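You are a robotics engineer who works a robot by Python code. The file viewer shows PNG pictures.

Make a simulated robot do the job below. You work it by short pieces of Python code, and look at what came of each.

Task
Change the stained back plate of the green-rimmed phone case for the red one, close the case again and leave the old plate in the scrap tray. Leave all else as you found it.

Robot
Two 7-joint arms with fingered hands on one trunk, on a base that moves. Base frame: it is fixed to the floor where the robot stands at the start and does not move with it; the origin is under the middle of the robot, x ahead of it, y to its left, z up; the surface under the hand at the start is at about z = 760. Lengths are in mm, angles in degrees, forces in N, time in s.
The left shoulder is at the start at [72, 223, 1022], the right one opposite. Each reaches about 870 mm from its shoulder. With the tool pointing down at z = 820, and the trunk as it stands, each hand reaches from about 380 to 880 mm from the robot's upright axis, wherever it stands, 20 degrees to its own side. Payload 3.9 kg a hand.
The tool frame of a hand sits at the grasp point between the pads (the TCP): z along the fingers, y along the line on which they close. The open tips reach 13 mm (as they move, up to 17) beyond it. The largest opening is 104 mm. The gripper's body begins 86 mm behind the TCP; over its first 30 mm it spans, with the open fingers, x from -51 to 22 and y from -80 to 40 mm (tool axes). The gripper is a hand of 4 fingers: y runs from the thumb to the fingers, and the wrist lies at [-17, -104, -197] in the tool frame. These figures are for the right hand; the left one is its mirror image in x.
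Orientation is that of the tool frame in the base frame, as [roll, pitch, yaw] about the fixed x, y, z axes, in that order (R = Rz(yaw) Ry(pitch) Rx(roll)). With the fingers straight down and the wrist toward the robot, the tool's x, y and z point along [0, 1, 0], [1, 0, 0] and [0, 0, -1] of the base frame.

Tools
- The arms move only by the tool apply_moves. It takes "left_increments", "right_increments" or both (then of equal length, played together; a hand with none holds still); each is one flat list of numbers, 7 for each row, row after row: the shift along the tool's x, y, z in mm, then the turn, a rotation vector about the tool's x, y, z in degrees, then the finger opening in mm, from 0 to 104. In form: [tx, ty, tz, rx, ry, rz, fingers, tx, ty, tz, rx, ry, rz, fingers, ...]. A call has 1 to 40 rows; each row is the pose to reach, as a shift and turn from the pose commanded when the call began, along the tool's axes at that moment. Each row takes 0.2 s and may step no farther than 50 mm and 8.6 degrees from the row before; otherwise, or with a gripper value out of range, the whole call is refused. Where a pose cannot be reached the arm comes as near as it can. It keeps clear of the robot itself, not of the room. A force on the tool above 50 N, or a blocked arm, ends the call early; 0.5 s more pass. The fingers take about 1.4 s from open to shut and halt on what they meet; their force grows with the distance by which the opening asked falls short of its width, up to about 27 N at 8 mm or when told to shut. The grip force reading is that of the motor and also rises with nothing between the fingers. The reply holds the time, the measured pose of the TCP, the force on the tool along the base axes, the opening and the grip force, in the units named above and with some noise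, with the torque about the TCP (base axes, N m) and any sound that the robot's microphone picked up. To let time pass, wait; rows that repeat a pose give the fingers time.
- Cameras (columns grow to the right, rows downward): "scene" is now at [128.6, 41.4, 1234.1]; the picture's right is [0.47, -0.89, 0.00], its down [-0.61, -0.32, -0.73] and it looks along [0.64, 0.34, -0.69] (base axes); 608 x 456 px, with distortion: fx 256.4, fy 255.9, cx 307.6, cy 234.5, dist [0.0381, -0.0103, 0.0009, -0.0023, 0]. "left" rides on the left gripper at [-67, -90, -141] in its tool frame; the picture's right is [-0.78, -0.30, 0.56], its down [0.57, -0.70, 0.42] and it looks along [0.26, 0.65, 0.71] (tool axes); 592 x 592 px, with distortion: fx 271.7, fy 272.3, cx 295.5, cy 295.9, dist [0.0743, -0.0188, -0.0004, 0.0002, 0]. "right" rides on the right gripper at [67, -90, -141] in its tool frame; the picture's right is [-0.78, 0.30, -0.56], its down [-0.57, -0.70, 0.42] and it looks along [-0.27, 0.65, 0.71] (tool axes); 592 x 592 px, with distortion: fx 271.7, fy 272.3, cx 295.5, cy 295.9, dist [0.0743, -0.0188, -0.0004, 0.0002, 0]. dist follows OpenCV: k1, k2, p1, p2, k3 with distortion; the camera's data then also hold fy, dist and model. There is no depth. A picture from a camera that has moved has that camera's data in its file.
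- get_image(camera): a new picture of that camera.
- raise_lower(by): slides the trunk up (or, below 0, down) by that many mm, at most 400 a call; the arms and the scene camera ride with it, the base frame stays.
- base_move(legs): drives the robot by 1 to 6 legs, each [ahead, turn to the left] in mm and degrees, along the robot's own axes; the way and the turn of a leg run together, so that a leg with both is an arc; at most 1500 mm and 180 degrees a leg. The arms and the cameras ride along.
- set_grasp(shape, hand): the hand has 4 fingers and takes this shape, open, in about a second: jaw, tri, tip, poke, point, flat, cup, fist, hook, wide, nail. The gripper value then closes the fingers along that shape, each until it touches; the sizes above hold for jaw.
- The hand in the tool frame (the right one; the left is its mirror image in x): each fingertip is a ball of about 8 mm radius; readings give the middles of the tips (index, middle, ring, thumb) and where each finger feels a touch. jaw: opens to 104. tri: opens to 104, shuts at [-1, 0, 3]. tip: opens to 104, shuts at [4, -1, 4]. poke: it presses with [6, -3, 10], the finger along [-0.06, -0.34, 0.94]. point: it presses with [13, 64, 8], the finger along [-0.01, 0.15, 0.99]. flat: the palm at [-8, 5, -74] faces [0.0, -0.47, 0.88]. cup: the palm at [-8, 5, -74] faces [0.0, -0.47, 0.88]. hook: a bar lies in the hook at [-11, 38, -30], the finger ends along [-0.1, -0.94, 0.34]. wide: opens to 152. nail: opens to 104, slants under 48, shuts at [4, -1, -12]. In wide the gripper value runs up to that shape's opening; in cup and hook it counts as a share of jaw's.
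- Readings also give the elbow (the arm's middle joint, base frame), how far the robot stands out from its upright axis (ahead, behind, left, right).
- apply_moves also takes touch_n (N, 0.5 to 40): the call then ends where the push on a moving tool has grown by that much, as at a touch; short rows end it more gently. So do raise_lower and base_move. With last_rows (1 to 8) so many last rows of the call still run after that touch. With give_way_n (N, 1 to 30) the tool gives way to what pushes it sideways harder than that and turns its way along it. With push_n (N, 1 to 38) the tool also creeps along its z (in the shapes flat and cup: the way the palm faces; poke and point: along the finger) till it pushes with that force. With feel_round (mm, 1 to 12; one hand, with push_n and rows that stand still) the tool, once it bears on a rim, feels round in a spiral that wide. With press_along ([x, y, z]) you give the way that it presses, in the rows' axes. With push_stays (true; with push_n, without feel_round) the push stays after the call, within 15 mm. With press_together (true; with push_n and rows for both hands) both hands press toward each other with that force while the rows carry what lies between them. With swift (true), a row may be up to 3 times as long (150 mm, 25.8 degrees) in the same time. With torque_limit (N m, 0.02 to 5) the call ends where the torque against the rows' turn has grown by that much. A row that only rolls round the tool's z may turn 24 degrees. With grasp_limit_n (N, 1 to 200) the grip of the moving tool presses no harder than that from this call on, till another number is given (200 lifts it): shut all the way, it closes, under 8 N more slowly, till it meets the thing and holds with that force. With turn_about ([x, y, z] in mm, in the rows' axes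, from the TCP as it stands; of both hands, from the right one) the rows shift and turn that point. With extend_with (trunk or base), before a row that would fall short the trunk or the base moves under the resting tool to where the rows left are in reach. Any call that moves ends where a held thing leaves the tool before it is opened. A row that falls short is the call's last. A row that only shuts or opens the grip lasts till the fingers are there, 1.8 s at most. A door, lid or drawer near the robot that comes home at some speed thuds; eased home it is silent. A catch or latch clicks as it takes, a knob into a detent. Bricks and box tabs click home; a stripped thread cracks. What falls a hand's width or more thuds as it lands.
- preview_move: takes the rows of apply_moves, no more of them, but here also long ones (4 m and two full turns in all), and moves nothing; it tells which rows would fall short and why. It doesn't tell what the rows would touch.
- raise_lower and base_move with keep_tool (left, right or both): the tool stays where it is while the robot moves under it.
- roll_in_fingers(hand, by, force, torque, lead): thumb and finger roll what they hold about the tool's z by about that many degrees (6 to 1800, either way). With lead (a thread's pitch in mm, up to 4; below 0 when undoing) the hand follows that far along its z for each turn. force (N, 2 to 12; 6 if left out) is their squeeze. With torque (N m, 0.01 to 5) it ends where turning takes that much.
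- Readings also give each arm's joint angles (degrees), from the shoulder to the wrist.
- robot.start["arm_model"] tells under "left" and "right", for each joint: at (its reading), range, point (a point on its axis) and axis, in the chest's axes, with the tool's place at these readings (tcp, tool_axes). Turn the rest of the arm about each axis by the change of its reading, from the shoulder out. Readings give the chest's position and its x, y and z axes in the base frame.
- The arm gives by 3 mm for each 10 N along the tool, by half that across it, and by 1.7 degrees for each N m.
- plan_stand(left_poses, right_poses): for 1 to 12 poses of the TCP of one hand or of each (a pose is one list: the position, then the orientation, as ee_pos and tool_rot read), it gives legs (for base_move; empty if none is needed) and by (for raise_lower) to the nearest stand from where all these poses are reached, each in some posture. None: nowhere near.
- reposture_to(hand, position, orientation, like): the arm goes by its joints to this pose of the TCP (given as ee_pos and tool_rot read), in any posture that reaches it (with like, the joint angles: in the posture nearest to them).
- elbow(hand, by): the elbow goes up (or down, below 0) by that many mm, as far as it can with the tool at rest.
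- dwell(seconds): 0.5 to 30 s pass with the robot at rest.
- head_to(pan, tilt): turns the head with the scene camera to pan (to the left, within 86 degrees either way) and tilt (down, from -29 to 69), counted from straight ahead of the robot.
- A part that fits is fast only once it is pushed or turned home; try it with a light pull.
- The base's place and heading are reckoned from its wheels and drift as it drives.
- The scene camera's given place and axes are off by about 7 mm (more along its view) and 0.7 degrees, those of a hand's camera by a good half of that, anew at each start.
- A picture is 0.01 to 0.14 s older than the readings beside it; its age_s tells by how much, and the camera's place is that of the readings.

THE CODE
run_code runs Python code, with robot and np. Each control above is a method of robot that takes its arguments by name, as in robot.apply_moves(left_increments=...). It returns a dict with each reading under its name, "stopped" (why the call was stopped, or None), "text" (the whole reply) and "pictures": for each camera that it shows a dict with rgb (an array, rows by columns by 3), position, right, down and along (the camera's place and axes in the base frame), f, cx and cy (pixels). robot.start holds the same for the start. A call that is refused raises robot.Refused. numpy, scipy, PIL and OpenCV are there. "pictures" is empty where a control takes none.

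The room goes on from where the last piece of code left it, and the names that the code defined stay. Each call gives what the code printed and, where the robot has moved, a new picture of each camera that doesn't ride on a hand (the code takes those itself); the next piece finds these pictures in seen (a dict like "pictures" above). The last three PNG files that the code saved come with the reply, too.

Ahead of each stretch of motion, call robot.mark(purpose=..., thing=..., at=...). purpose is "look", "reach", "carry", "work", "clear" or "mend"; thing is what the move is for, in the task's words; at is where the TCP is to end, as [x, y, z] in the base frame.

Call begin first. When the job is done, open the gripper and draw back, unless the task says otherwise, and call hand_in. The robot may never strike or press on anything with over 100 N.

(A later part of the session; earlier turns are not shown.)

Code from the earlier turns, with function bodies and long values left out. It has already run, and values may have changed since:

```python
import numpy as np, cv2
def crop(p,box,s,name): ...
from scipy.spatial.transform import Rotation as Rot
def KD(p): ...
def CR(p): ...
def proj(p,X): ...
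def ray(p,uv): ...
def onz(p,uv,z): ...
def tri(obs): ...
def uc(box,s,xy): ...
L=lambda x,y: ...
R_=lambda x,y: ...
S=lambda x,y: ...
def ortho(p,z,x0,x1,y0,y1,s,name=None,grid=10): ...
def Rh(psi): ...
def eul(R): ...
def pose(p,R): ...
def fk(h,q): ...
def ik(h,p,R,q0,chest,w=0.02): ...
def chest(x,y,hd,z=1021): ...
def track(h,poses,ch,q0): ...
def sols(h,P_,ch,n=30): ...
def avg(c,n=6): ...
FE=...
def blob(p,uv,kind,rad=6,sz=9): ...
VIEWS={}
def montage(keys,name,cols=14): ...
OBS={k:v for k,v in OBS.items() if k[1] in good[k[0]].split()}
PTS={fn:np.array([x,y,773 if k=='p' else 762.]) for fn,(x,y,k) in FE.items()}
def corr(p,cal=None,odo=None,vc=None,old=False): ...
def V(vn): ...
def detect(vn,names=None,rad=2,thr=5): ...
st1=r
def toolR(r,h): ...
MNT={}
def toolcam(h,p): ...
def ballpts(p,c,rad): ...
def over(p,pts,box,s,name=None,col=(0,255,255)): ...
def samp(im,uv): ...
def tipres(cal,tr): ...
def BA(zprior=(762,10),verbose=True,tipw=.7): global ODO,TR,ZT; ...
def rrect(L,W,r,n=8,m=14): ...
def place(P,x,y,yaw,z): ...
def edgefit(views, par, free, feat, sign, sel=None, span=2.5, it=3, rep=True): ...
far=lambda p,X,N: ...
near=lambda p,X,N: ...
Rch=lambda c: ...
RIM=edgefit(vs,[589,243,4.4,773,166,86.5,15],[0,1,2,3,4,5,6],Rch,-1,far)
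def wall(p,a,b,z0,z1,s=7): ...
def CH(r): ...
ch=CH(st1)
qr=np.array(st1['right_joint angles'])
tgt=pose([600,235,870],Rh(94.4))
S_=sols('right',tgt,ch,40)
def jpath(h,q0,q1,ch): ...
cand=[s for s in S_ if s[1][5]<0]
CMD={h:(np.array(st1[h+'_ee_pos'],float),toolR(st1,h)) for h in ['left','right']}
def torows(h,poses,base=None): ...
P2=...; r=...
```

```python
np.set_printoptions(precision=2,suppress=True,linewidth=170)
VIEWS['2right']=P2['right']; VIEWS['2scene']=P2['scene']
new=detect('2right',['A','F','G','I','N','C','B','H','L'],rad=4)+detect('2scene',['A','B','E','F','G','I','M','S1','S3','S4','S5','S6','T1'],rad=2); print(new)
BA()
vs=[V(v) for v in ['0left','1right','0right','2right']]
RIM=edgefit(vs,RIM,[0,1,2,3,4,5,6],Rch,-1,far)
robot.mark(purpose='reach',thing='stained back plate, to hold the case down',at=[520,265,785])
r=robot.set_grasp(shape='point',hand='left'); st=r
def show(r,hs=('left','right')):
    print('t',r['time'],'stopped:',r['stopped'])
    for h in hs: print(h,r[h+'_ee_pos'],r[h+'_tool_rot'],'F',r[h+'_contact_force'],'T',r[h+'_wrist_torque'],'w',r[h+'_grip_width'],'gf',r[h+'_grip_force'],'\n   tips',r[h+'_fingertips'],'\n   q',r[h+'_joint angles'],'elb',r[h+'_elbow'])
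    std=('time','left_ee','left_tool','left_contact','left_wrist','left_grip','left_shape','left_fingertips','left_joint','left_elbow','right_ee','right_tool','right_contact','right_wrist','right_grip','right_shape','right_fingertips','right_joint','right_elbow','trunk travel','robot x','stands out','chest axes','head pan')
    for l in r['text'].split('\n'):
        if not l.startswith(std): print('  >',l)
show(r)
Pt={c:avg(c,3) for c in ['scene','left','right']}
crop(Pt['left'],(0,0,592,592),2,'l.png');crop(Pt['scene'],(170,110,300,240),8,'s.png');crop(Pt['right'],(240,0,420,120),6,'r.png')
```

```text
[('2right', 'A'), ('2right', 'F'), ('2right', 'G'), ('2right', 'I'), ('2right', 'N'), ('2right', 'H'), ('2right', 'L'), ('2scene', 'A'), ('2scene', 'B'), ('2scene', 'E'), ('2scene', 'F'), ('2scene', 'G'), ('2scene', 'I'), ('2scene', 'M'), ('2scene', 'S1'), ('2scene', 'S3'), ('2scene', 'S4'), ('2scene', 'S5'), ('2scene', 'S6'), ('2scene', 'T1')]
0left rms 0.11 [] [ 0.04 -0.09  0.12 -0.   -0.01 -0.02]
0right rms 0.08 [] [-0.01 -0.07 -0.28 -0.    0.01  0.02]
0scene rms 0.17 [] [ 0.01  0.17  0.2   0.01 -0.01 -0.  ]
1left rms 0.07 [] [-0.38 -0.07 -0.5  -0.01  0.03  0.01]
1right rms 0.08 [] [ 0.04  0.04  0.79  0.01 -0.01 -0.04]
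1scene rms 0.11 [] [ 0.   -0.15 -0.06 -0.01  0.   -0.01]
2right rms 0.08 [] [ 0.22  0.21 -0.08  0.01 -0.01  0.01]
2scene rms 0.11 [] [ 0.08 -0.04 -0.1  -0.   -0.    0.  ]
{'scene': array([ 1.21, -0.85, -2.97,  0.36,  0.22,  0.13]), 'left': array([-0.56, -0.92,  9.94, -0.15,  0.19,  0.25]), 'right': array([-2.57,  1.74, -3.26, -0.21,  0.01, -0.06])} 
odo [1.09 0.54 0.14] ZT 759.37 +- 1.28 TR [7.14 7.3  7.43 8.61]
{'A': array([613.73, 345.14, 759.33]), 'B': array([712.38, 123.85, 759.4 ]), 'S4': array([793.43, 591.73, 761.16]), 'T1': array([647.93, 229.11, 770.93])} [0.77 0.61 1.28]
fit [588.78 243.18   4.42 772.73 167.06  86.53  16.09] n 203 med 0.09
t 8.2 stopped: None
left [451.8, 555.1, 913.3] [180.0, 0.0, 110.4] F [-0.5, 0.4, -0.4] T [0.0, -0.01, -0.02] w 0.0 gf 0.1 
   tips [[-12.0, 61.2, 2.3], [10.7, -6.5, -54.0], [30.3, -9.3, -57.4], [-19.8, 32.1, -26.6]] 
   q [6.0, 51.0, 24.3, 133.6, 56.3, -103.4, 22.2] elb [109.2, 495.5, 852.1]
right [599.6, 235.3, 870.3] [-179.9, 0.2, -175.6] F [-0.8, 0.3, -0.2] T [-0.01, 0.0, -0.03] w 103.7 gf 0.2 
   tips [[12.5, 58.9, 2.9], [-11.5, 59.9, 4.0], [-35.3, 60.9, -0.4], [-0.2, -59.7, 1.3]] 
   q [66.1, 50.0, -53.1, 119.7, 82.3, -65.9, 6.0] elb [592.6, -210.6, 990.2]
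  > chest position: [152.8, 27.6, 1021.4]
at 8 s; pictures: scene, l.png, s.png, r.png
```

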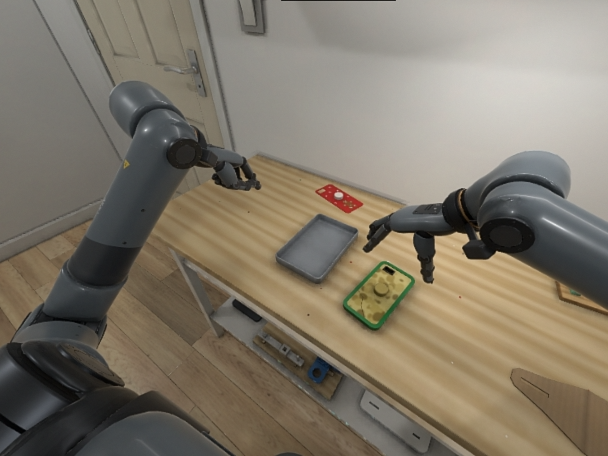

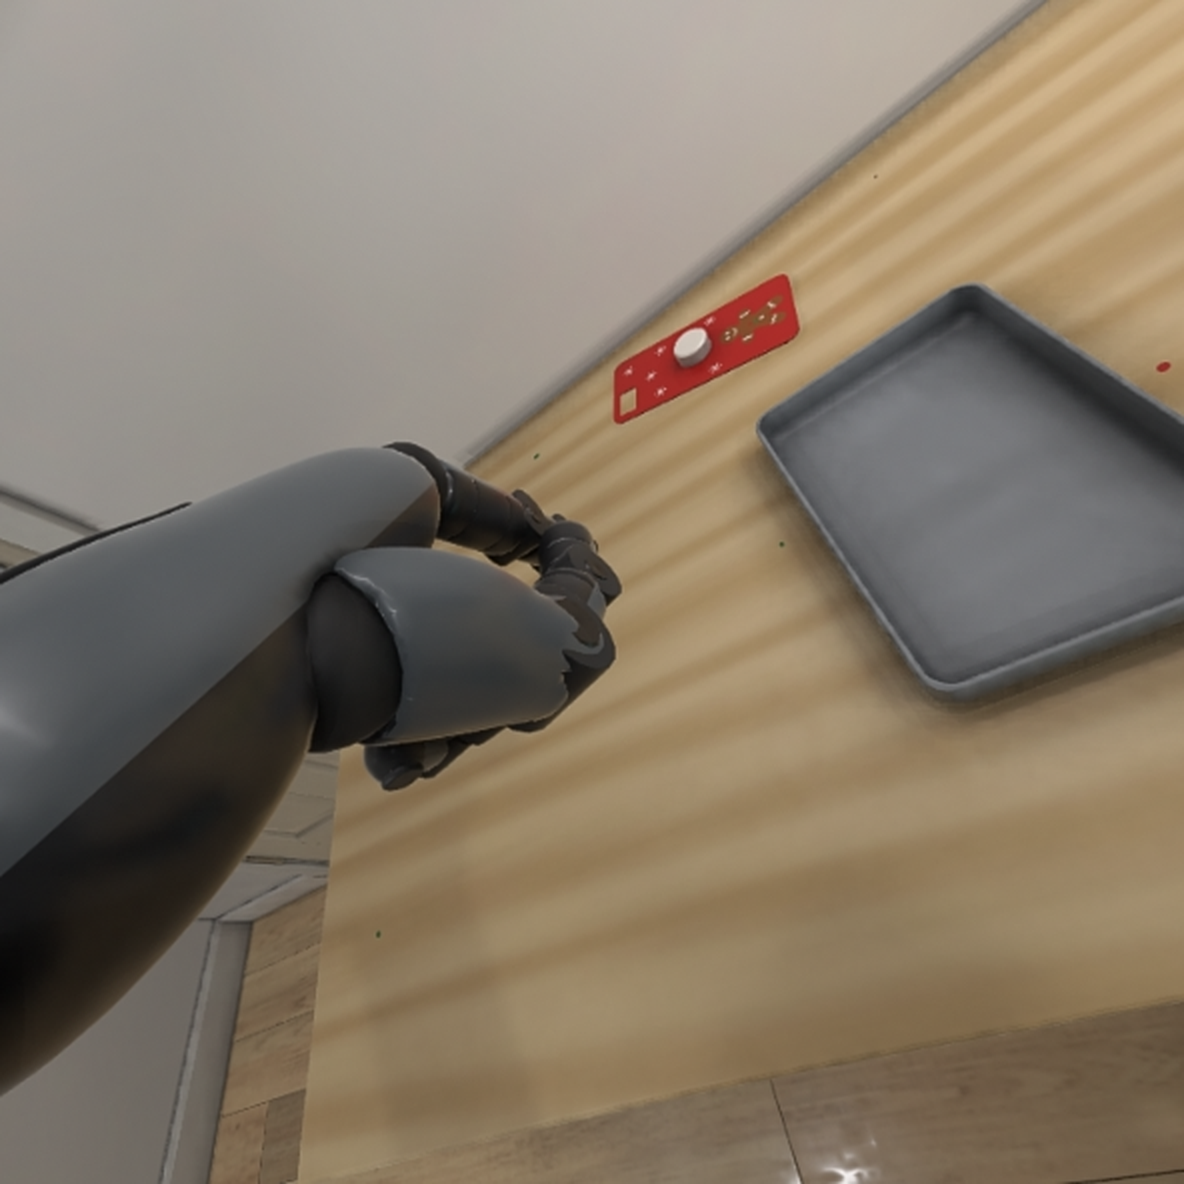

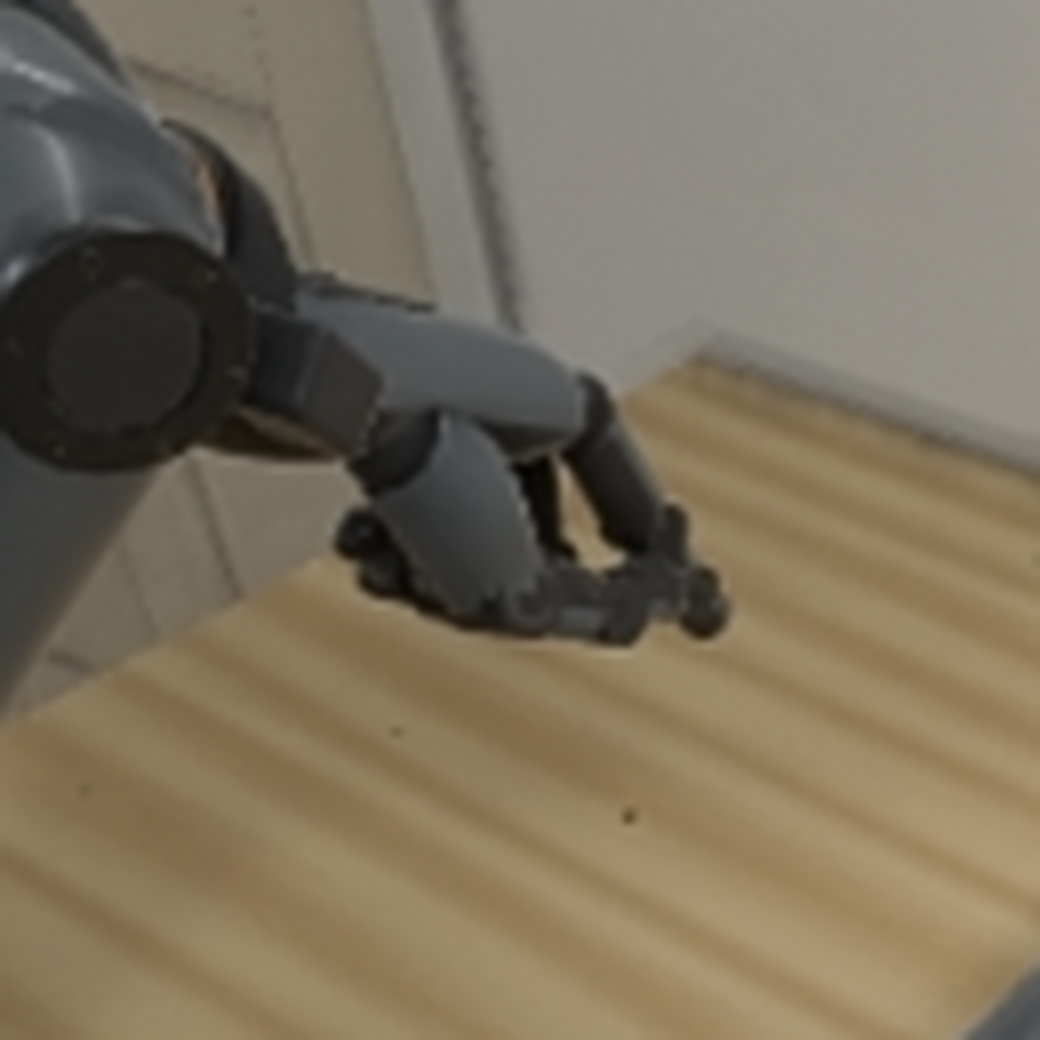

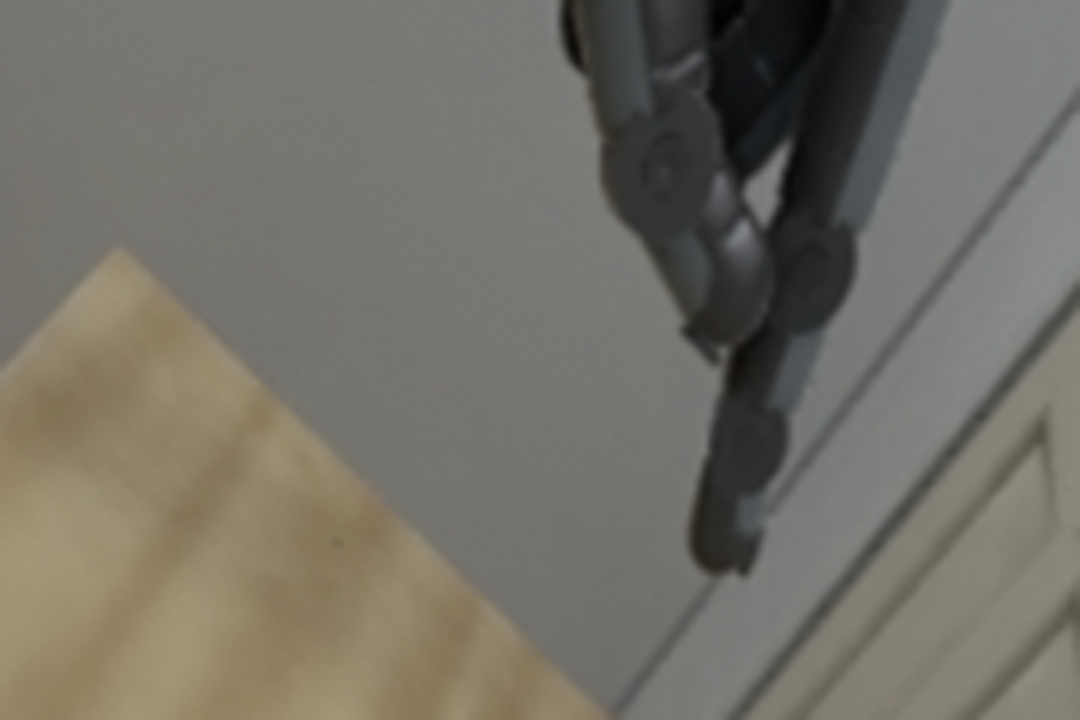

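```python
from scipy.interpolate import PchipInterpolator
GR={'left':0.,'right':104.}
def RX(a): return Rot.from_euler('x',a,degrees=True).as_matrix()
def RY(a): return Rot.from_euler('y',a,degrees=True).as_matrix()
def RZ(a): return Rot.from_euler('z',a,degrees=True).as_matrix()
def path(h,wps,n=None,v=30.,w=6.,ease=True,smooth=True):
    # wps: list of (p,R,g); smooth path from the commanded pose
    p0,R0=CMD[h]; W=[(p0,R0,GR[h])]+list(wps)
    Y=np.array([np.r_[p,np.degrees(Rot.from_matrix(R0.T@R).as_rotvec()),g] for p,R,g in W]); d=np.diff(Y,axis=0)
    seg=np.maximum(np.maximum(np.linalg.norm(d[:,:3],axis=1)/v,np.linalg.norm(d[:,3:6],axis=1)/w),1e-2); s=np.r_[0,np.cumsum(seg)]
    if n is None: n=int(np.ceil(s[-1]*(1.1 if ease else 1)))+(1 if ease else 0)
    t=np.arange(1,n+1)/n
    if ease: t=t-0.75*np.sin(2*np.pi*t)/(2*np.pi)*.6
    Z=PchipInterpolator(s,Y)(t*s[-1]) if (smooth and len(W)>2) else np.array([np.interp(t*s[-1],s,Y[:,k]) for k in range(7)]).T
    return [(z[:3],R0@Rot.from_rotvec(np.radians(z[3:6])).as_matrix(),float(np.clip(z[6],0,104))) for z in Z]
def go(left=None,right=None,preview=False,quiet=False,**kw):
    global st
    a={}
    if left: a['left_increments']=torows('left',left)
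    if right: a['right_increments']=torows('right',right)
    if preview: r=robot.preview_move(**a); print(r['text']); return r
    r=robot.apply_moves(**a,**kw); st=r
    for h,pp in [('left',left),('right',right)]:
        if pp: CMD[h]=(np.array(pp[-1][0]),pp[-1][1]); GR[h]=pp[-1][2]
    if not quiet: show(r,[h for h,pp in [('left',left),('right',right)] if pp])
    return r
def tipsW(r,h): return np.array(r[h+'_fingertips'])@toolR(r,h).T+r[h+'_ee_pos']
TIPL=np.array([-12,61.2,2.3])
RL=Rh(-25)@RX(-12); print('left tool z',RL[:,2])
def lt(tip,R=RL): return np.array(tip,float)-R@TIPL
RR=Rh(94.42)@RY(3)@RX(-.7); print((RR@np.array(st['right_fingertips']).T).T)
gp=place([[19,0]],*RIM[:3],780)[0]; print(gp)
lpth=path('left',[(lt([540,330,860],Rh(-15)@RX(-9)),Rh(-15)@RX(-9),0),(lt([583,243.5,800]),RL,0)],n=15)
rpth=path('right',[(gp+[0,0,30],RR,104),(gp,RR,104)],n=9); rpth+=[rpth[-1]]*6
go(lpth,rpth,preview=True)
print(lpth[-1][0],[ (lpth[-1][0]+RL@np.array(c)) for c in [(-67,-90,-141),(17,-104,-197),(-19.8,32.1,-26.6)]])
track('left',[pose(lpth[-1][0],RL)],CH(st),st['left_joint angles'])
```

```text
left tool z [ 0.19 -0.09 -0.98]
[[-17.1   57.78  -1.52]
 [  6.66  60.64  -3.87]
 [ 30.51  63.43  -0.71]
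 [  4.69 -59.49  -2.04]]
[607.72 244.64 780.  ]
left hand would fall short: row 6, 7, 8, 9, 10, 11, 12, 13, 14, 15 (row 6: joint 1, 4 at its end (1 is at the shoulder); short by 17.0 mm and 3.0 degrees; another posture of the arm reaches the last pose; with extend_with the robot looks for a place from which the rows are in reach)
left fingertips at the last pose, as now bent (base frame): [[582.0, 245.0, 800.0], [521.0, 298.0, 841.0], [525.0, 317.0, 844.0], [547.0, 252.0, 823.0]]
right fingertips at the last pose, as now bent (base frame): [[591.0, 303.0, 778.0], [614.0, 305.0, 776.0], [638.0, 307.0, 779.0], [612.0, 185.0, 778.0]]
[533.38 279.88 789.53] [array([398.71, 268.75, 908.73]), array([411.25, 355.59, 960.6 ]), array([548.46, 251.  , 822.22])]
left [533.38 279.88 789.53] err 0.0 [  -0.99  -20.     -9.53  139.89   11.45 -103.53  -36.34] elbow [200.16 172.69 750.97]
at 8 s; pictures: scene
```

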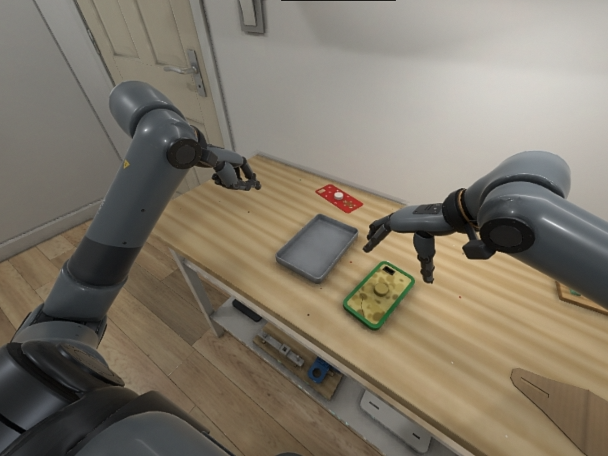

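```python
np.set_printoptions(precision=1,suppress=True,linewidth=170)
c0=CH(st)
for dz in [0,70,120]:
    cc=(c0[0]+[0,0,dz],c0[1])
    for psi,tl in [(-25,8),(-35,8),(-35,12),(-42,12)]:
        R=Rh(psi)@RX(-tl); s_=[s for s in sols('left',pose(lt([585,243,788],R),R),cc,8) if s[1][5]<0 and s[1][1]>15 and abs(s[1][6])<100]
        print(dz,psi,tl,[(int(m),q.round().tolist(),e.round().tolist()) for m,q,e in s_[:1]])
    for psi in [25,40]:
        s_=[s for s in sols('left',pose([792,551,772],Rh(psi)),cc,8) if s[1][5]<0 and abs(s[1][6])<100]
        print(dz,'red',psi,[(int(m),q.round().tolist(),e.round().tolist()) for m,q,e in s_[:1]])
```

```text
0 -25 8 []
0 -35 8 [(3, [21.0, 74.0, -34.0, 140.0, 64.0, -48.0, 11.0], [135.0, 544.0, 947.0])]
0 -35 12 [(4, [5.0, 49.0, -18.0, 140.0, 57.0, -65.0, -3.0], [118.0, 477.0, 828.0])]
0 -42 12 [(8, [8.0, 46.0, -15.0, 136.0, 66.0, -69.0, -14.0], [132.0, 472.0, 821.0])]
0 red 25 [(34, [55.0, 12.0, 5.0, 53.0, 4.0, -71.0, 10.0], [388.0, 369.0, 888.0])]
0 red 40 [(21, [62.0, -1.0, 29.0, 47.0, -27.0, -68.0, 17.0], [415.0, 315.0, 904.0])]
70 -25 8 [(5, [15.0, 69.0, -46.0, 138.0, 35.0, -45.0, 28.0], [123.0, 530.0, 980.0])]
70 -35 8 [(8, [17.0, 69.0, -42.0, 135.0, 53.0, -43.0, 8.0], [130.0, 532.0, 984.0])]
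70 -35 12 [(10, [-2.0, 38.0, -20.0, 133.0, 50.0, -64.0, -15.0], [98.0, 426.0, 856.0])]
70 -42 12 [(13, [7.0, 55.0, -26.0, 131.0, 64.0, -53.0, -16.0], [115.0, 493.0, 918.0])]
70 red 25 [(50, [52.0, 28.0, -30.0, 53.0, 30.0, -58.0, 27.0], [353.0, 426.0, 959.0])]
70 red 40 [(43, [52.0, 21.0, -23.0, 49.0, 14.0, -64.0, 41.0], [367.0, 399.0, 950.0])]
120 -25 8 [(12, [-2.0, 43.0, -32.0, 132.0, 32.0, -56.0, 4.0], [88.0, 441.0, 919.0])]
120 -35 8 [(15, [-1.0, 39.0, -25.0, 128.0, 46.0, -61.0, -15.0], [101.0, 428.0, 907.0])]
120 -35 12 [(22, [54.0, 79.0, -97.0, 122.0, -5.0, -8.0, 71.0], [189.0, 552.0, 1126.0])]
120 -42 12 [(17, [12.0, 62.0, -40.0, 126.0, 64.0, -38.0, -15.0], [123.0, 514.0, 998.0])]
120 red 25 [(37, [51.0, 15.0, -9.0, 40.0, 13.0, -53.0, 15.0], [374.0, 377.0, 992.0])]
120 red 40 [(36, [52.0, 14.0, -14.0, 39.0, 4.0, -55.0, 38.0], [378.0, 371.0, 993.0])]
at 8 s; pictures: none, as the robot has not moved
```

```python
robot.mark(purpose='reach',thing='stained back plate, to hold the case down',at=[535,283,790])
r=robot.raise_lower(by=100,keep_tool='both'); st=r; show(r)
RL=Rh(-30)@RX(-10)
Rm=Rh(-15)@RX(-7)
lpth=path('left',[(lt([548,325,855],Rm),Rm,0),(lt([584,243.5,800],RL),RL,0)],n=15)
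rpth=path('right',[(gp+[0,0,30],RR,104),(gp,RR,104)],n=9); rpth+=[rpth[-1]]*6
go(lpth,rpth,preview=True);
```

```text
t 10.3 stopped: None
left [450.0, 556.6, 913.8] [180.0, 0.0, 110.4] F [0.3, 0.0, -0.3] T [-0.02, 0.01, 0.0] w 0.0 gf 0.0 
   tips [[-11.6, 58.9, 4.4], [11.1, -6.8, -56.1], [30.6, -10.8, -60.8], [-17.4, 30.1, -25.6]] 
   q [-6.6, 43.4, 17.5, 133.7, 44.3, -89.7, 17.1] elb [63.8, 452.6, 915.1]
right [599.4, 236.9, 869.0] [-179.9, 0.2, -175.6] F [-0.4, 0.1, -0.4] T [-0.03, -0.02, 0.05] w 103.7 gf 0.1 
   tips [[12.5, 58.9, 2.9], [-11.5, 59.9, 4.0], [-35.3, 60.9, -0.4], [-0.2, -59.7, 1.3]] 
   q [57.4, 47.8, -61.2, 118.0, 70.8, -57.8, 3.8] elb [579.8, -216.6, 1045.3]
  > chest position: [152.1, 28.0, 1123.4]
every row is in reach
left fingertips at the last pose, as now bent (base frame): [[581.0, 245.0, 799.0], [528.0, 303.0, 846.0], [534.0, 321.0, 850.0], [549.0, 257.0, 823.0]]
right fingertips at the last pose, as now bent (base frame): [[591.0, 303.0, 778.0], [614.0, 305.0, 776.0], [638.0, 307.0, 779.0], [612.0, 185.0, 778.0]]
at 10 s; pictures: scene
```

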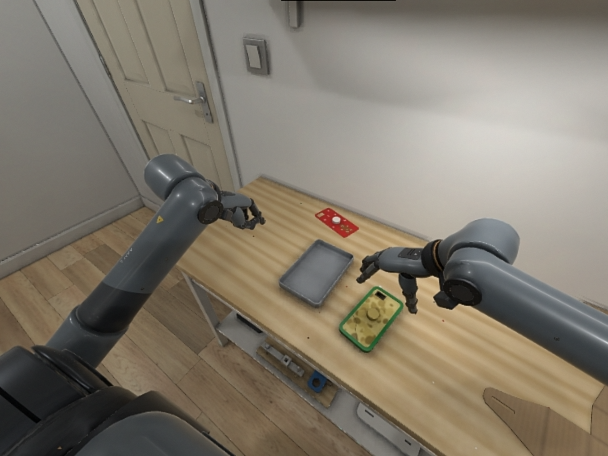

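```python
np.set_printoptions(precision=2,suppress=True,linewidth=170)
def campose(p):
    h=p['cam']; Rt=CR(p).T@MNT[h][1]; return p['position']-Rt@MNT[h][0],Rt
P3={c:avg(c,3) for c in ['scene','left','right']}
for h in ['left','right']:
    a,b=campose(P3[h]); print(h,a,eul(b)); CMD[h]=((a+st[h+'_ee_pos'])/2,CMD[h][1])
TIPL=np.array([-11.6,58.9,4.4]); GR['left']=104.
lpth=path('left',[(lt([548,325,855],Rm),Rm,104),(lt([584,243.5,800],RL),RL,104)],n=15)
rpth=path('right',[(gp+[0,0,30],RR,104),(gp,RR,104)],n=9); rpth+=[rpth[-1]]*6
robot.mark(purpose='reach',thing='green rim (right hand) and the stained plate\'s knob (left finger)',at=[float(v) for v in gp])
r=go(lpth,rpth)
print(CMD['left'][0],CMD['right'][0]); print(tipsW(r,'left'),tipsW(r,'right'))
P4={c:avg(c,4) for c in ['scene','left','right']}
crop(P4['left'],(0,0,592,592),2,'l.png');crop(P4['right'],(0,0,592,592),2,'r.png');crop(P4['scene'],(290,230,470,380),6,'s.png')
```

```text
left [451.82 555.51 912.21] [179.98   0.02 110.18]
right [598.96 235.59 869.12] [-179.99    0.12 -175.58]
t 14.0 stopped: None
left [537.3, 283.7, 792.8] [170.1, 0.1, 60.1] F [-0.2, 0.3, -0.4] T [0.01, 0.05, 0.02] w 0.0 gf 0.1 
   tips [[-11.6, 58.9, 4.4], [11.1, -6.8, -56.1], [30.6, -10.8, -60.8], [-17.4, 30.1, -25.6]] 
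   q [-7.8, 12.8, -15.9, 132.4, 33.0, -78.6, -24.8] elb [108.5, 310.4, 836.3]
right [608.2, 242.8, 780.8] [179.2, -3.0, -175.5] F [-0.4, -0.4, -0.4] T [0.02, 0.02, 0.02] w 103.7 gf 0.0 
   tips [[12.5, 58.9, 2.9], [-11.5, 59.9, 4.0], [-35.3, 60.9, -0.4], [-0.2, -59.7, 1.3]] 
   q [51.7, 42.3, -66.1, 107.6, 68.4, -50.2, -3.2] elb [567.0, -203.3, 1004.9]
  > left joints allow a turn about the tool's z of: [220.0, -40.0]
  > right joints allow a turn about the tool's z of: [140.0, -170.0]
  > chest position: [152.2, 28.0, 1123.6]
[538.9  282.93 794.11] [607.72 244.64 780.  ]
[[582.48 244.35 798.61]
 [528.71 301.55 846.88]
 [534.32 320.83 850.78]
 [550.54 256.07 823.22]] [[591.02 300.57 779.38]
 [614.78 303.45 777.04]
 [638.63 306.27 780.2 ]
 [612.97 183.31 778.66]]
at 14 s; pictures: scene, l.png, r.png, s.png
```

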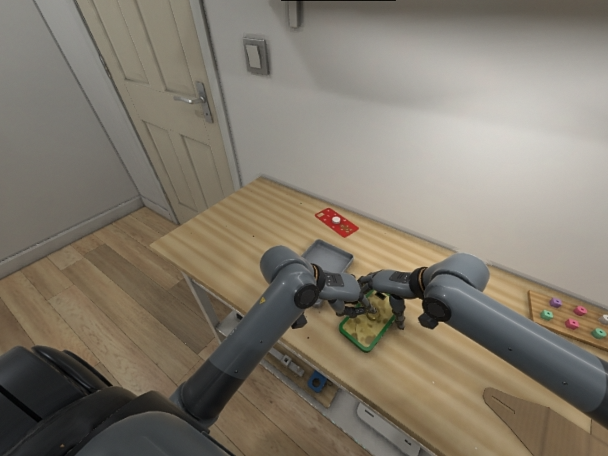

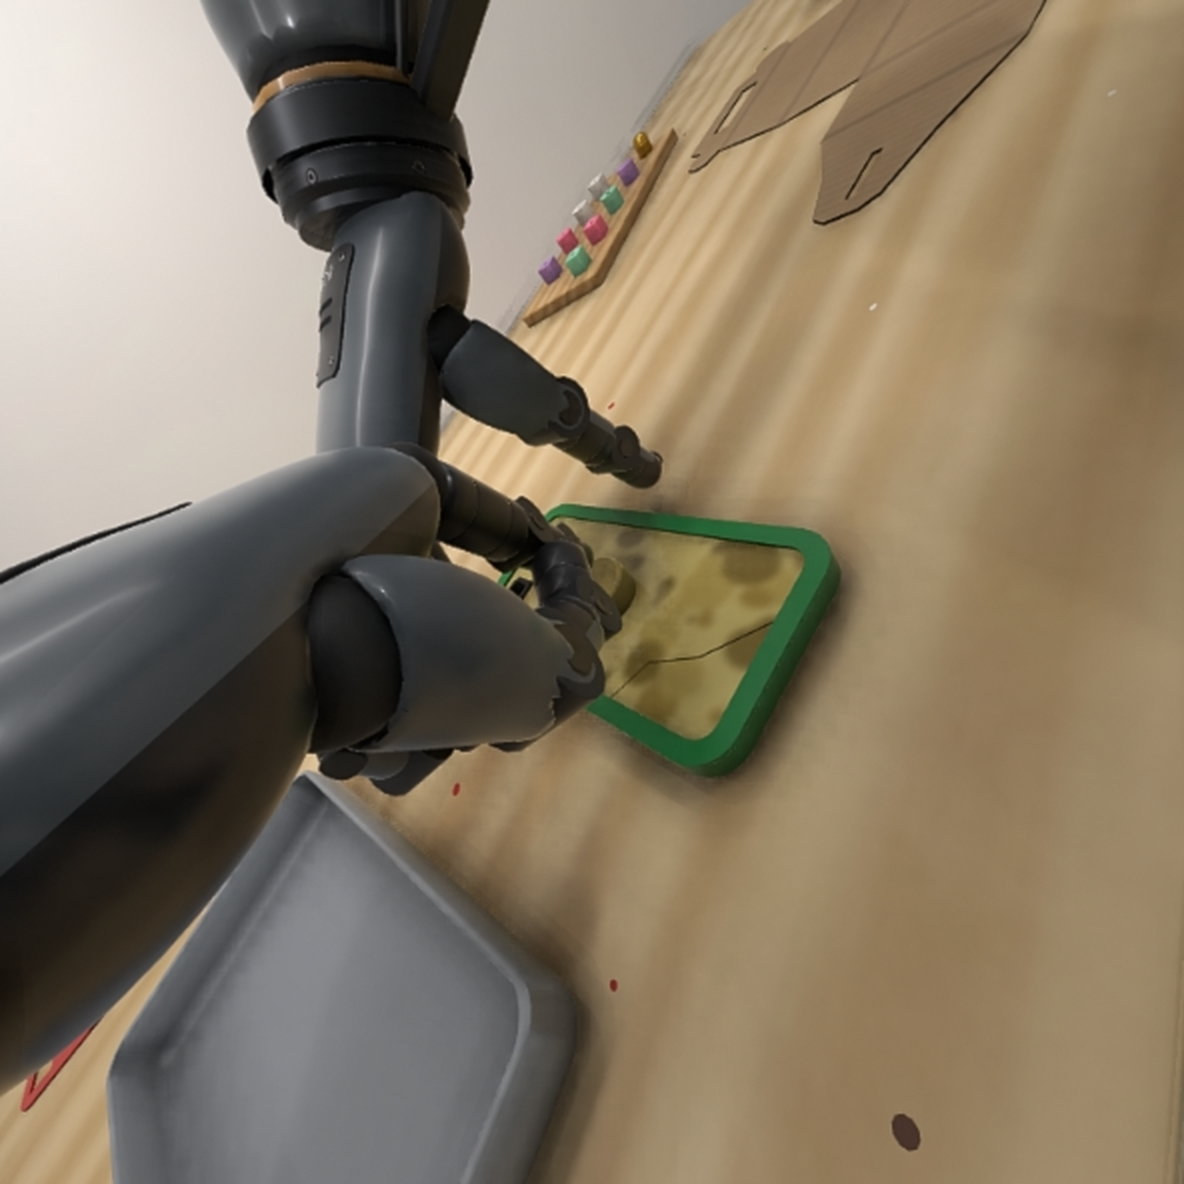

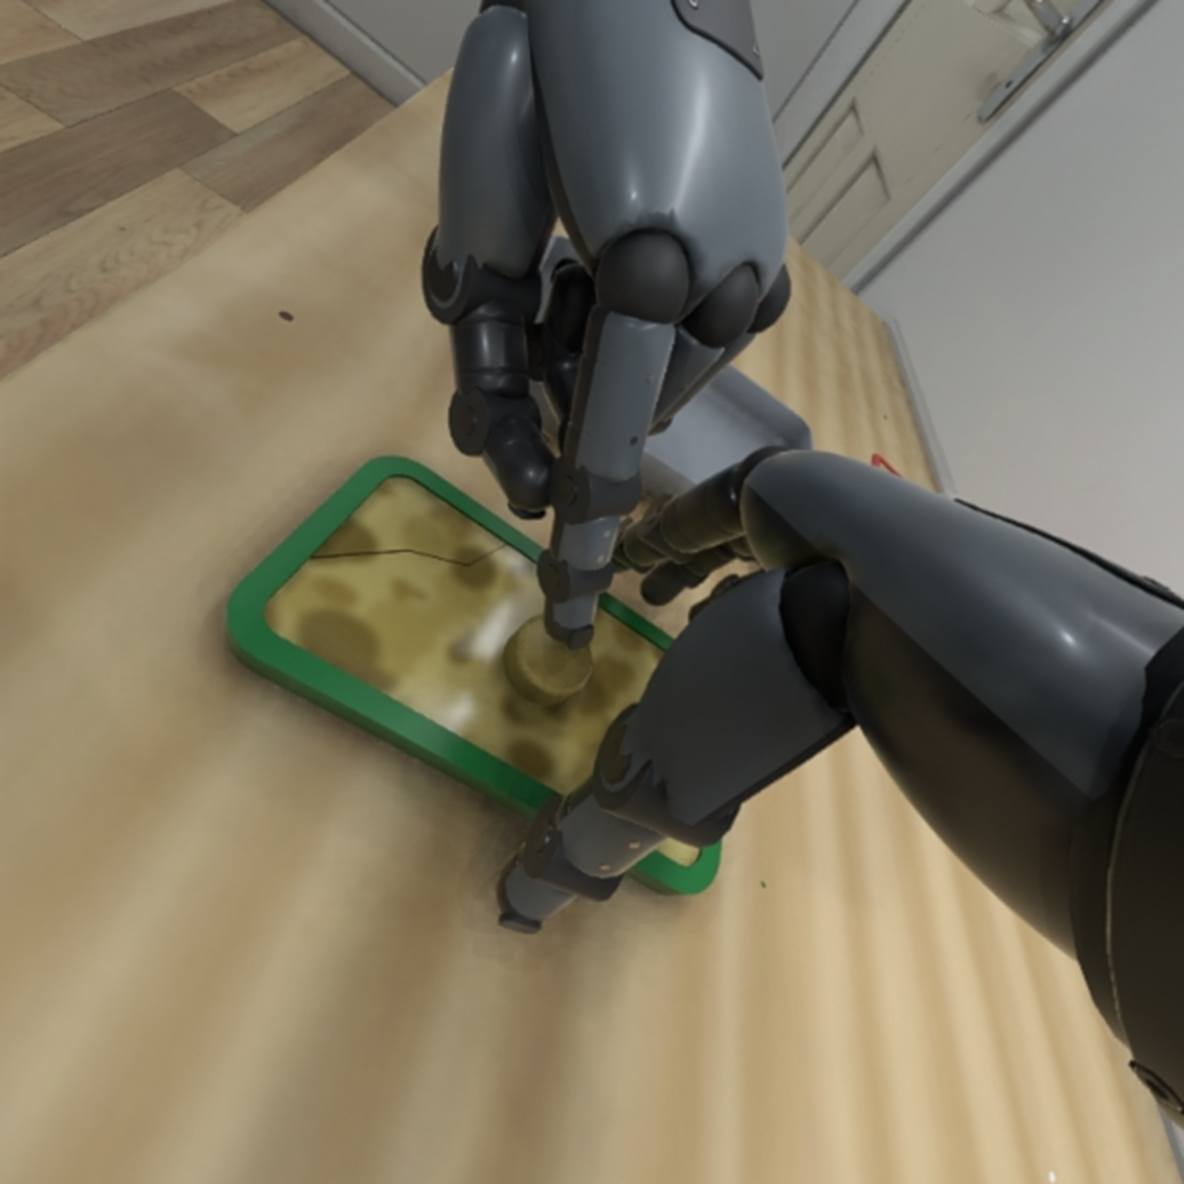

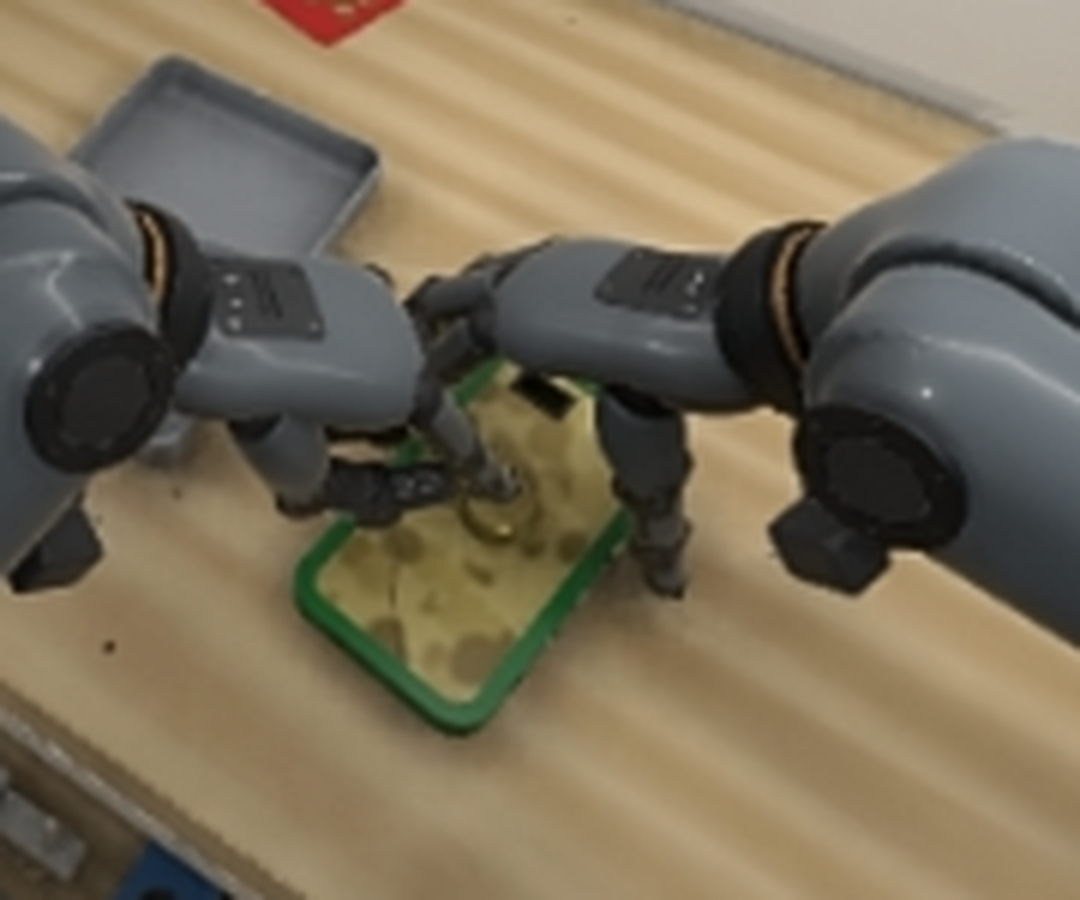

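```python
VIEWS['4right']=P4['right']; VIEWS['4left']=P4['left']; VIEWS['4scene']=P4['scene']; VIEWS['3right']=P3['right']; VIEWS['3left']=P3['left']
def blob2(vn,fn,rad=6,sz=25):
    p=V(vn); uv=proj(p,PTS[fn])[0]; b=blob(p,uv,FE[fn][2],rad=rad,sz=sz)
    if b and b[1]>5: OBS[(vn,fn)]=b[0]; return [(vn,fn)]
    return []
new=[]
for fn in 'ABEFGM': new+=blob2('4left',fn,sz=25 if fn in 'FG' else 13)
for fn in 'CFHL': new+=blob2('4right',fn,rad=4,sz=15)
new+=detect('4scene',['B','E','F','I','M','S1','S3','S4','S5','S6'])+detect('3right',['A','F','G','I','N','H','L'],rad=3)+detect('3left',['A','H','I','J','K','N','S1','S4','S5','S6'],rad=3)
montage(new,'m.png')
BA()
vs=[V(v) for v in ['2right','3right','4right','4left','1right']]
RIM=edgefit(vs,RIM,[0,1,2,3,4,5,6],Rch,-1,far)
INN=edgefit(vs,np.r_[RIM[:4],151.4,71.4,8.7],[0,1,2,3,4,5,6],Rch,1,near)
def truetool(vn):
    p=V(vn); h=p['cam']; q=toolcam(h,p); Rt=CR(p).T@CR(q); return p['position']-Rt@q['position'],Rt
for vn in ['4left','4right']:
    a,b=truetool(vn); print(vn,a,eul(b),'cmd',CMD[vn[1:]][0],eul(CMD[vn[1:]][1]))
```

```text
0left rms 0.12 [] [-0.01 -0.22  0.38  0.   -0.01 -0.04]
0right rms 0.09 [] [ 0.05  0.11 -0.27 -0.    0.    0.04]
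0scene rms 0.17 [] [-0.01  0.15  0.31  0.01 -0.01  0.  ]
1left rms 0.09 [] [-0.3  -0.28 -0.33 -0.    0.02 -0.02]
1right rms 0.09 [] [-0.    0.14  0.63  0.02 -0.01 -0.04]
1scene rms 0.12 [] [-0.   -0.12 -0.03 -0.   -0.   -0.01]
2right rms 0.11 [] [-0.06  0.84  0.08  0.06  0.01  0.02]
2scene rms 0.11 [] [ 0.08 -0.03 -0.05  0.   -0.01 -0.  ]
3left rms 0.19 [('I', [0.7, 0.4])] [-0.18  0.26 -0.03 -0.01  0.    0.06]
3right rms 0.15 [] [ 0.67 -0.52  0.14 -0.07 -0.03 -0.02]
4left rms 0.07 [] [ 0.14 -0.24 -0.42 -0.    0.   -0.  ]
4right rms 0.03 [] [-0.34 -0.03 -0.19 -0.    0.01 -0.  ]
4scene rms 0.09 [] [ 0.02  0.01 -0.18 -0.02  0.01  0.01]
{'scene': array([ 0.87, -1.57, -2.13,  0.31,  0.23,  0.17]), 'left': array([-0.61, -0.97,  9.83, -0.16,  0.21,  0.26]), 'right': array([-2.36,  1.35, -3.55, -0.3 , -0.06, -0.03])} 
odo [1.01 1.16 0.12] ZT 760.42 +- 0.88 TR [7.15 7.31 7.45 8.65]
{'A': array([612.94, 345.04, 760.42]), 'B': array([711.1 , 124.39, 760.44]), 'S4': array([792.35, 590.83, 762.09]), 'T1': array([647.03, 229.4 , 771.97])} [0.53 0.44 0.89]
fit [588.15 243.49   4.34 773.64 166.43  86.4   16.01] n 235 med 0.10
fit [588.12 243.44   4.28 773.78 150.85  71.23   8.66] n 86 med 0.06
4left [537.54 282.56 793.26] [170.17   0.14  59.91] cmd [538.9  282.93 794.11] [170.   0.  60.]
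4right [608.03 242.99 780.52] [ 179.21   -2.74 -175.57] cmd [607.72 244.64 780.  ] [ 179.3    -3.   -175.58]
at 14 s; pictures: m.png
```

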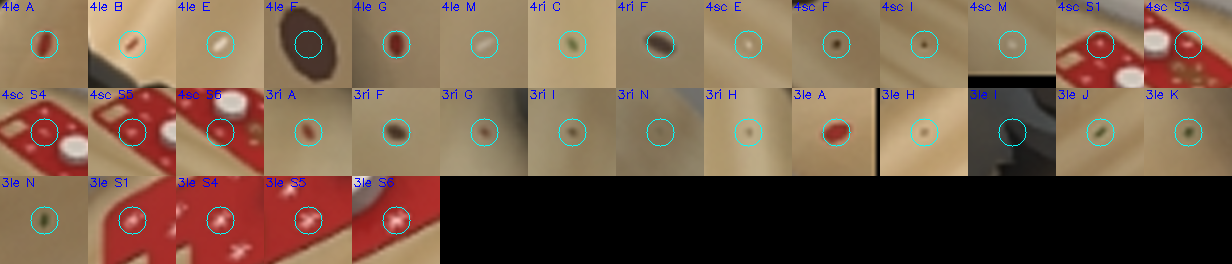

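```python
OBS.pop(('3left','I'),None); OBS.pop(('3right','N'),None)
for h in ['left','right']: CMD[h]=(truetool('4'+h)[0],CMD[h][1])
RIM0=RIM.copy()
gp=place([[19.5,0]],*RIM[:3],775.5)[0]; RR=Rh(90+RIM[2])@RY(3)@RX(-.7)
robot.mark(purpose='reach',thing='green rim (right hand) and the stained plate\'s knob (left finger)',at=[float(v) for v in gp])
r=go(path('left',[(lt([584.5,243.4,791],RL),RL,104)],n=3),path('right',[(gp,RR,95)],n=3))
print(tipsW(r,'left')[0],'\n',tipsW(r,'right'))
robot.mark(purpose='work',thing='hold the phone case down by the plate\'s knob',at=[float(v) for v in CMD['left'][0]-[0,0,2]])
dn=[float(v) for v in RL.T@np.array([0,0,-1.])]
r=robot.apply_moves(left_increments=[0,0,0,0,0,0,104]*5,push_n=20,push_stays=True,press_along=dn); st=r; show(r)
print(tipsW(r,'left')[0])
P5={c:avg(c,3) for c in ['left','right']}
crop(P5['left'],(200,180,460,440),4,'l.png');crop(P5['right'],(100,200,400,500),4,'r.png')
```

```text
t 14.9 stopped: None
left [540.1, 282.9, 784.7] [170.1, 0.1, 60.1] F [-0.7, 0.4, -0.1] T [0.07, 0.04, -0.03] w 0.0 gf 0.1 
   tips [[-11.6, 58.9, 4.4], [11.1, -6.8, -56.1], [30.6, -10.8, -60.8], [-17.4, 30.1, -25.6]] 
   q [-7.9, 12.8, -16.2, 131.1, 32.9, -77.4, -25.4] elb [108.1, 306.5, 837.2]
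right [607.9, 245.7, 775.4] [179.2, -2.8, -175.7] F [0.1, 0.0, 0.5] T [0.01, -0.01, 0.01] w 94.4 gf 0.1 
   tips [[12.9, 53.5, 4.5], [-10.7, 54.9, 4.4], [-34.0, 55.6, -0.2], [0.5, -55.6, 2.7]] 
   q [51.5, 41.7, -66.4, 106.9, 67.9, -49.8, -3.3] elb [564.5, -198.9, 1003.5]
  > left joints allow a turn about the tool's z of: [220.0, -40.0]
  > right joints allow a turn about the tool's z of: [120.0, -170.0]
  > chest position: [152.4, 28.1, 1123.6]
[585.28 243.55 790.51] 
 [[590.85 298.13 772.28]
 [614.26 301.29 771.25]
 [637.64 303.69 774.71]
 [611.4  190.25 771.95]]
t 16.4 stopped: None
left [540.1, 282.0, 769.7] [168.7, 0.1, 60.1] F [-0.6, 2.1, 9.5] T [-0.43, -0.49, 0.0] w 95.9 gf 0.0 
   tips [[-13.4, 68.6, -4.8], [11.1, -6.8, -56.1], [30.6, -10.8, -60.8], [-17.4, 30.1, -25.6]] 
   q [-9.4, 12.7, -16.3, 129.4, 33.7, -73.6, -27.6] elb [98.9, 306.6, 837.1]
right [608.1, 244.3, 775.7] [179.2, -2.7, -175.6] F [-0.6, 0.1, 0.9] T [-0.01, 0.02, -0.02] w 94.4 gf 0.0 
   tips [[12.9, 53.5, 4.5], [-10.7, 54.9, 4.4], [-33.8, 55.0, -0.4], [0.5, -55.6, 2.7]] 
   q [51.4, 41.8, -66.4, 107.0, 68.0, -49.8, -3.4] elb [564.5, -198.9, 1003.5]
  > left_mean force: [-1.41, 1.2, 6.94]
  > left_still pressing with: 20
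  > left_touch: [[-14.1, 68.0, 1.2], -, -, -]
  > right_mean force: [-0.03, -0.16, 0.09]
  > left joints allow a turn about the tool's z of: [190.0, -40.0]
  > chest position: [150.6, 26.9, 1122.4]
[590.94 237.35 787.87]
at 16 s; pictures: scene, l.png, r.png
```

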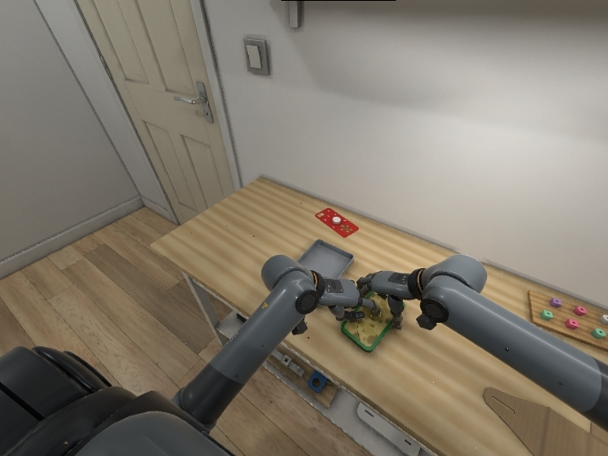

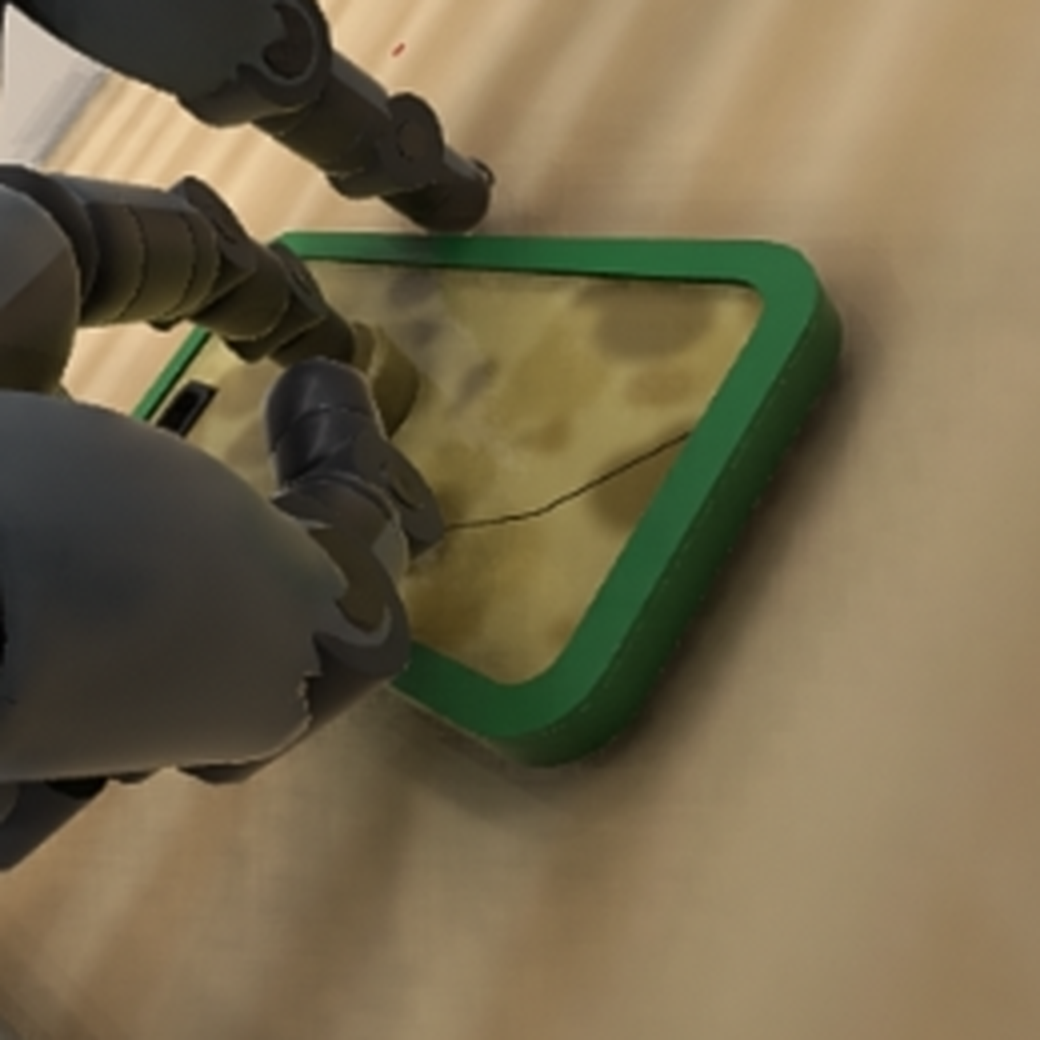

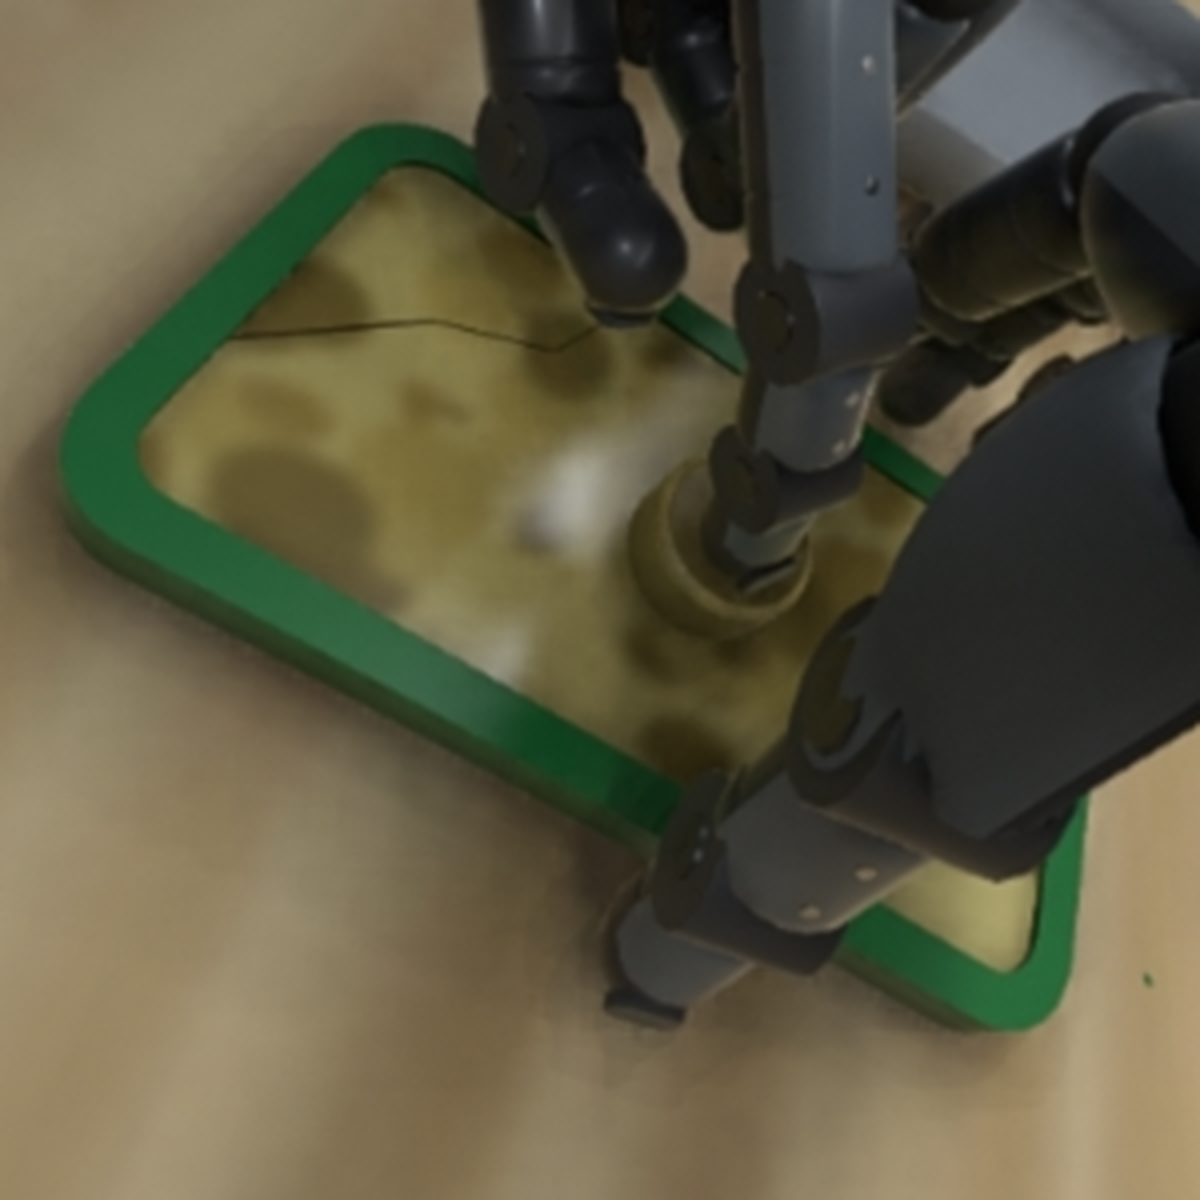

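```python
for h in ['left','right']:
    a,b=campose(P5[h]); print(h,a,eul(b))
P6={c:avg(c,1) for c in ['left','right']}
print(P6['left']['r']['text'],P6['left']['r']['taken'])
for h in ['left','right']:
    a,b=campose(P6[h]); print(h,a,eul(b))
RIMa=edgefit([corr(P6['right']),corr(P6['left'])],RIM,[0,1,2],Rch,-1,far)
crop(P6['left'],(200,180,460,440),4,'l.png');crop(P6['right'],(100,200,400,500),4,'r.png')
```

```text
left [541.12 281.14 770.92] [168.62   0.18  60.07]
right [606.31 245.96 776.12] [ 179.22   -2.72 -175.51]
taken 
left [541.12 281.14 770.92] [168.62   0.18  60.07]
right [606.31 245.96 776.12] [ 179.22   -2.72 -175.51]
fit [590.65 242.32   4.16 773.64 166.43  86.4   16.01] n 71 med 0.10
at 16 s; pictures: l.png, r.png
```

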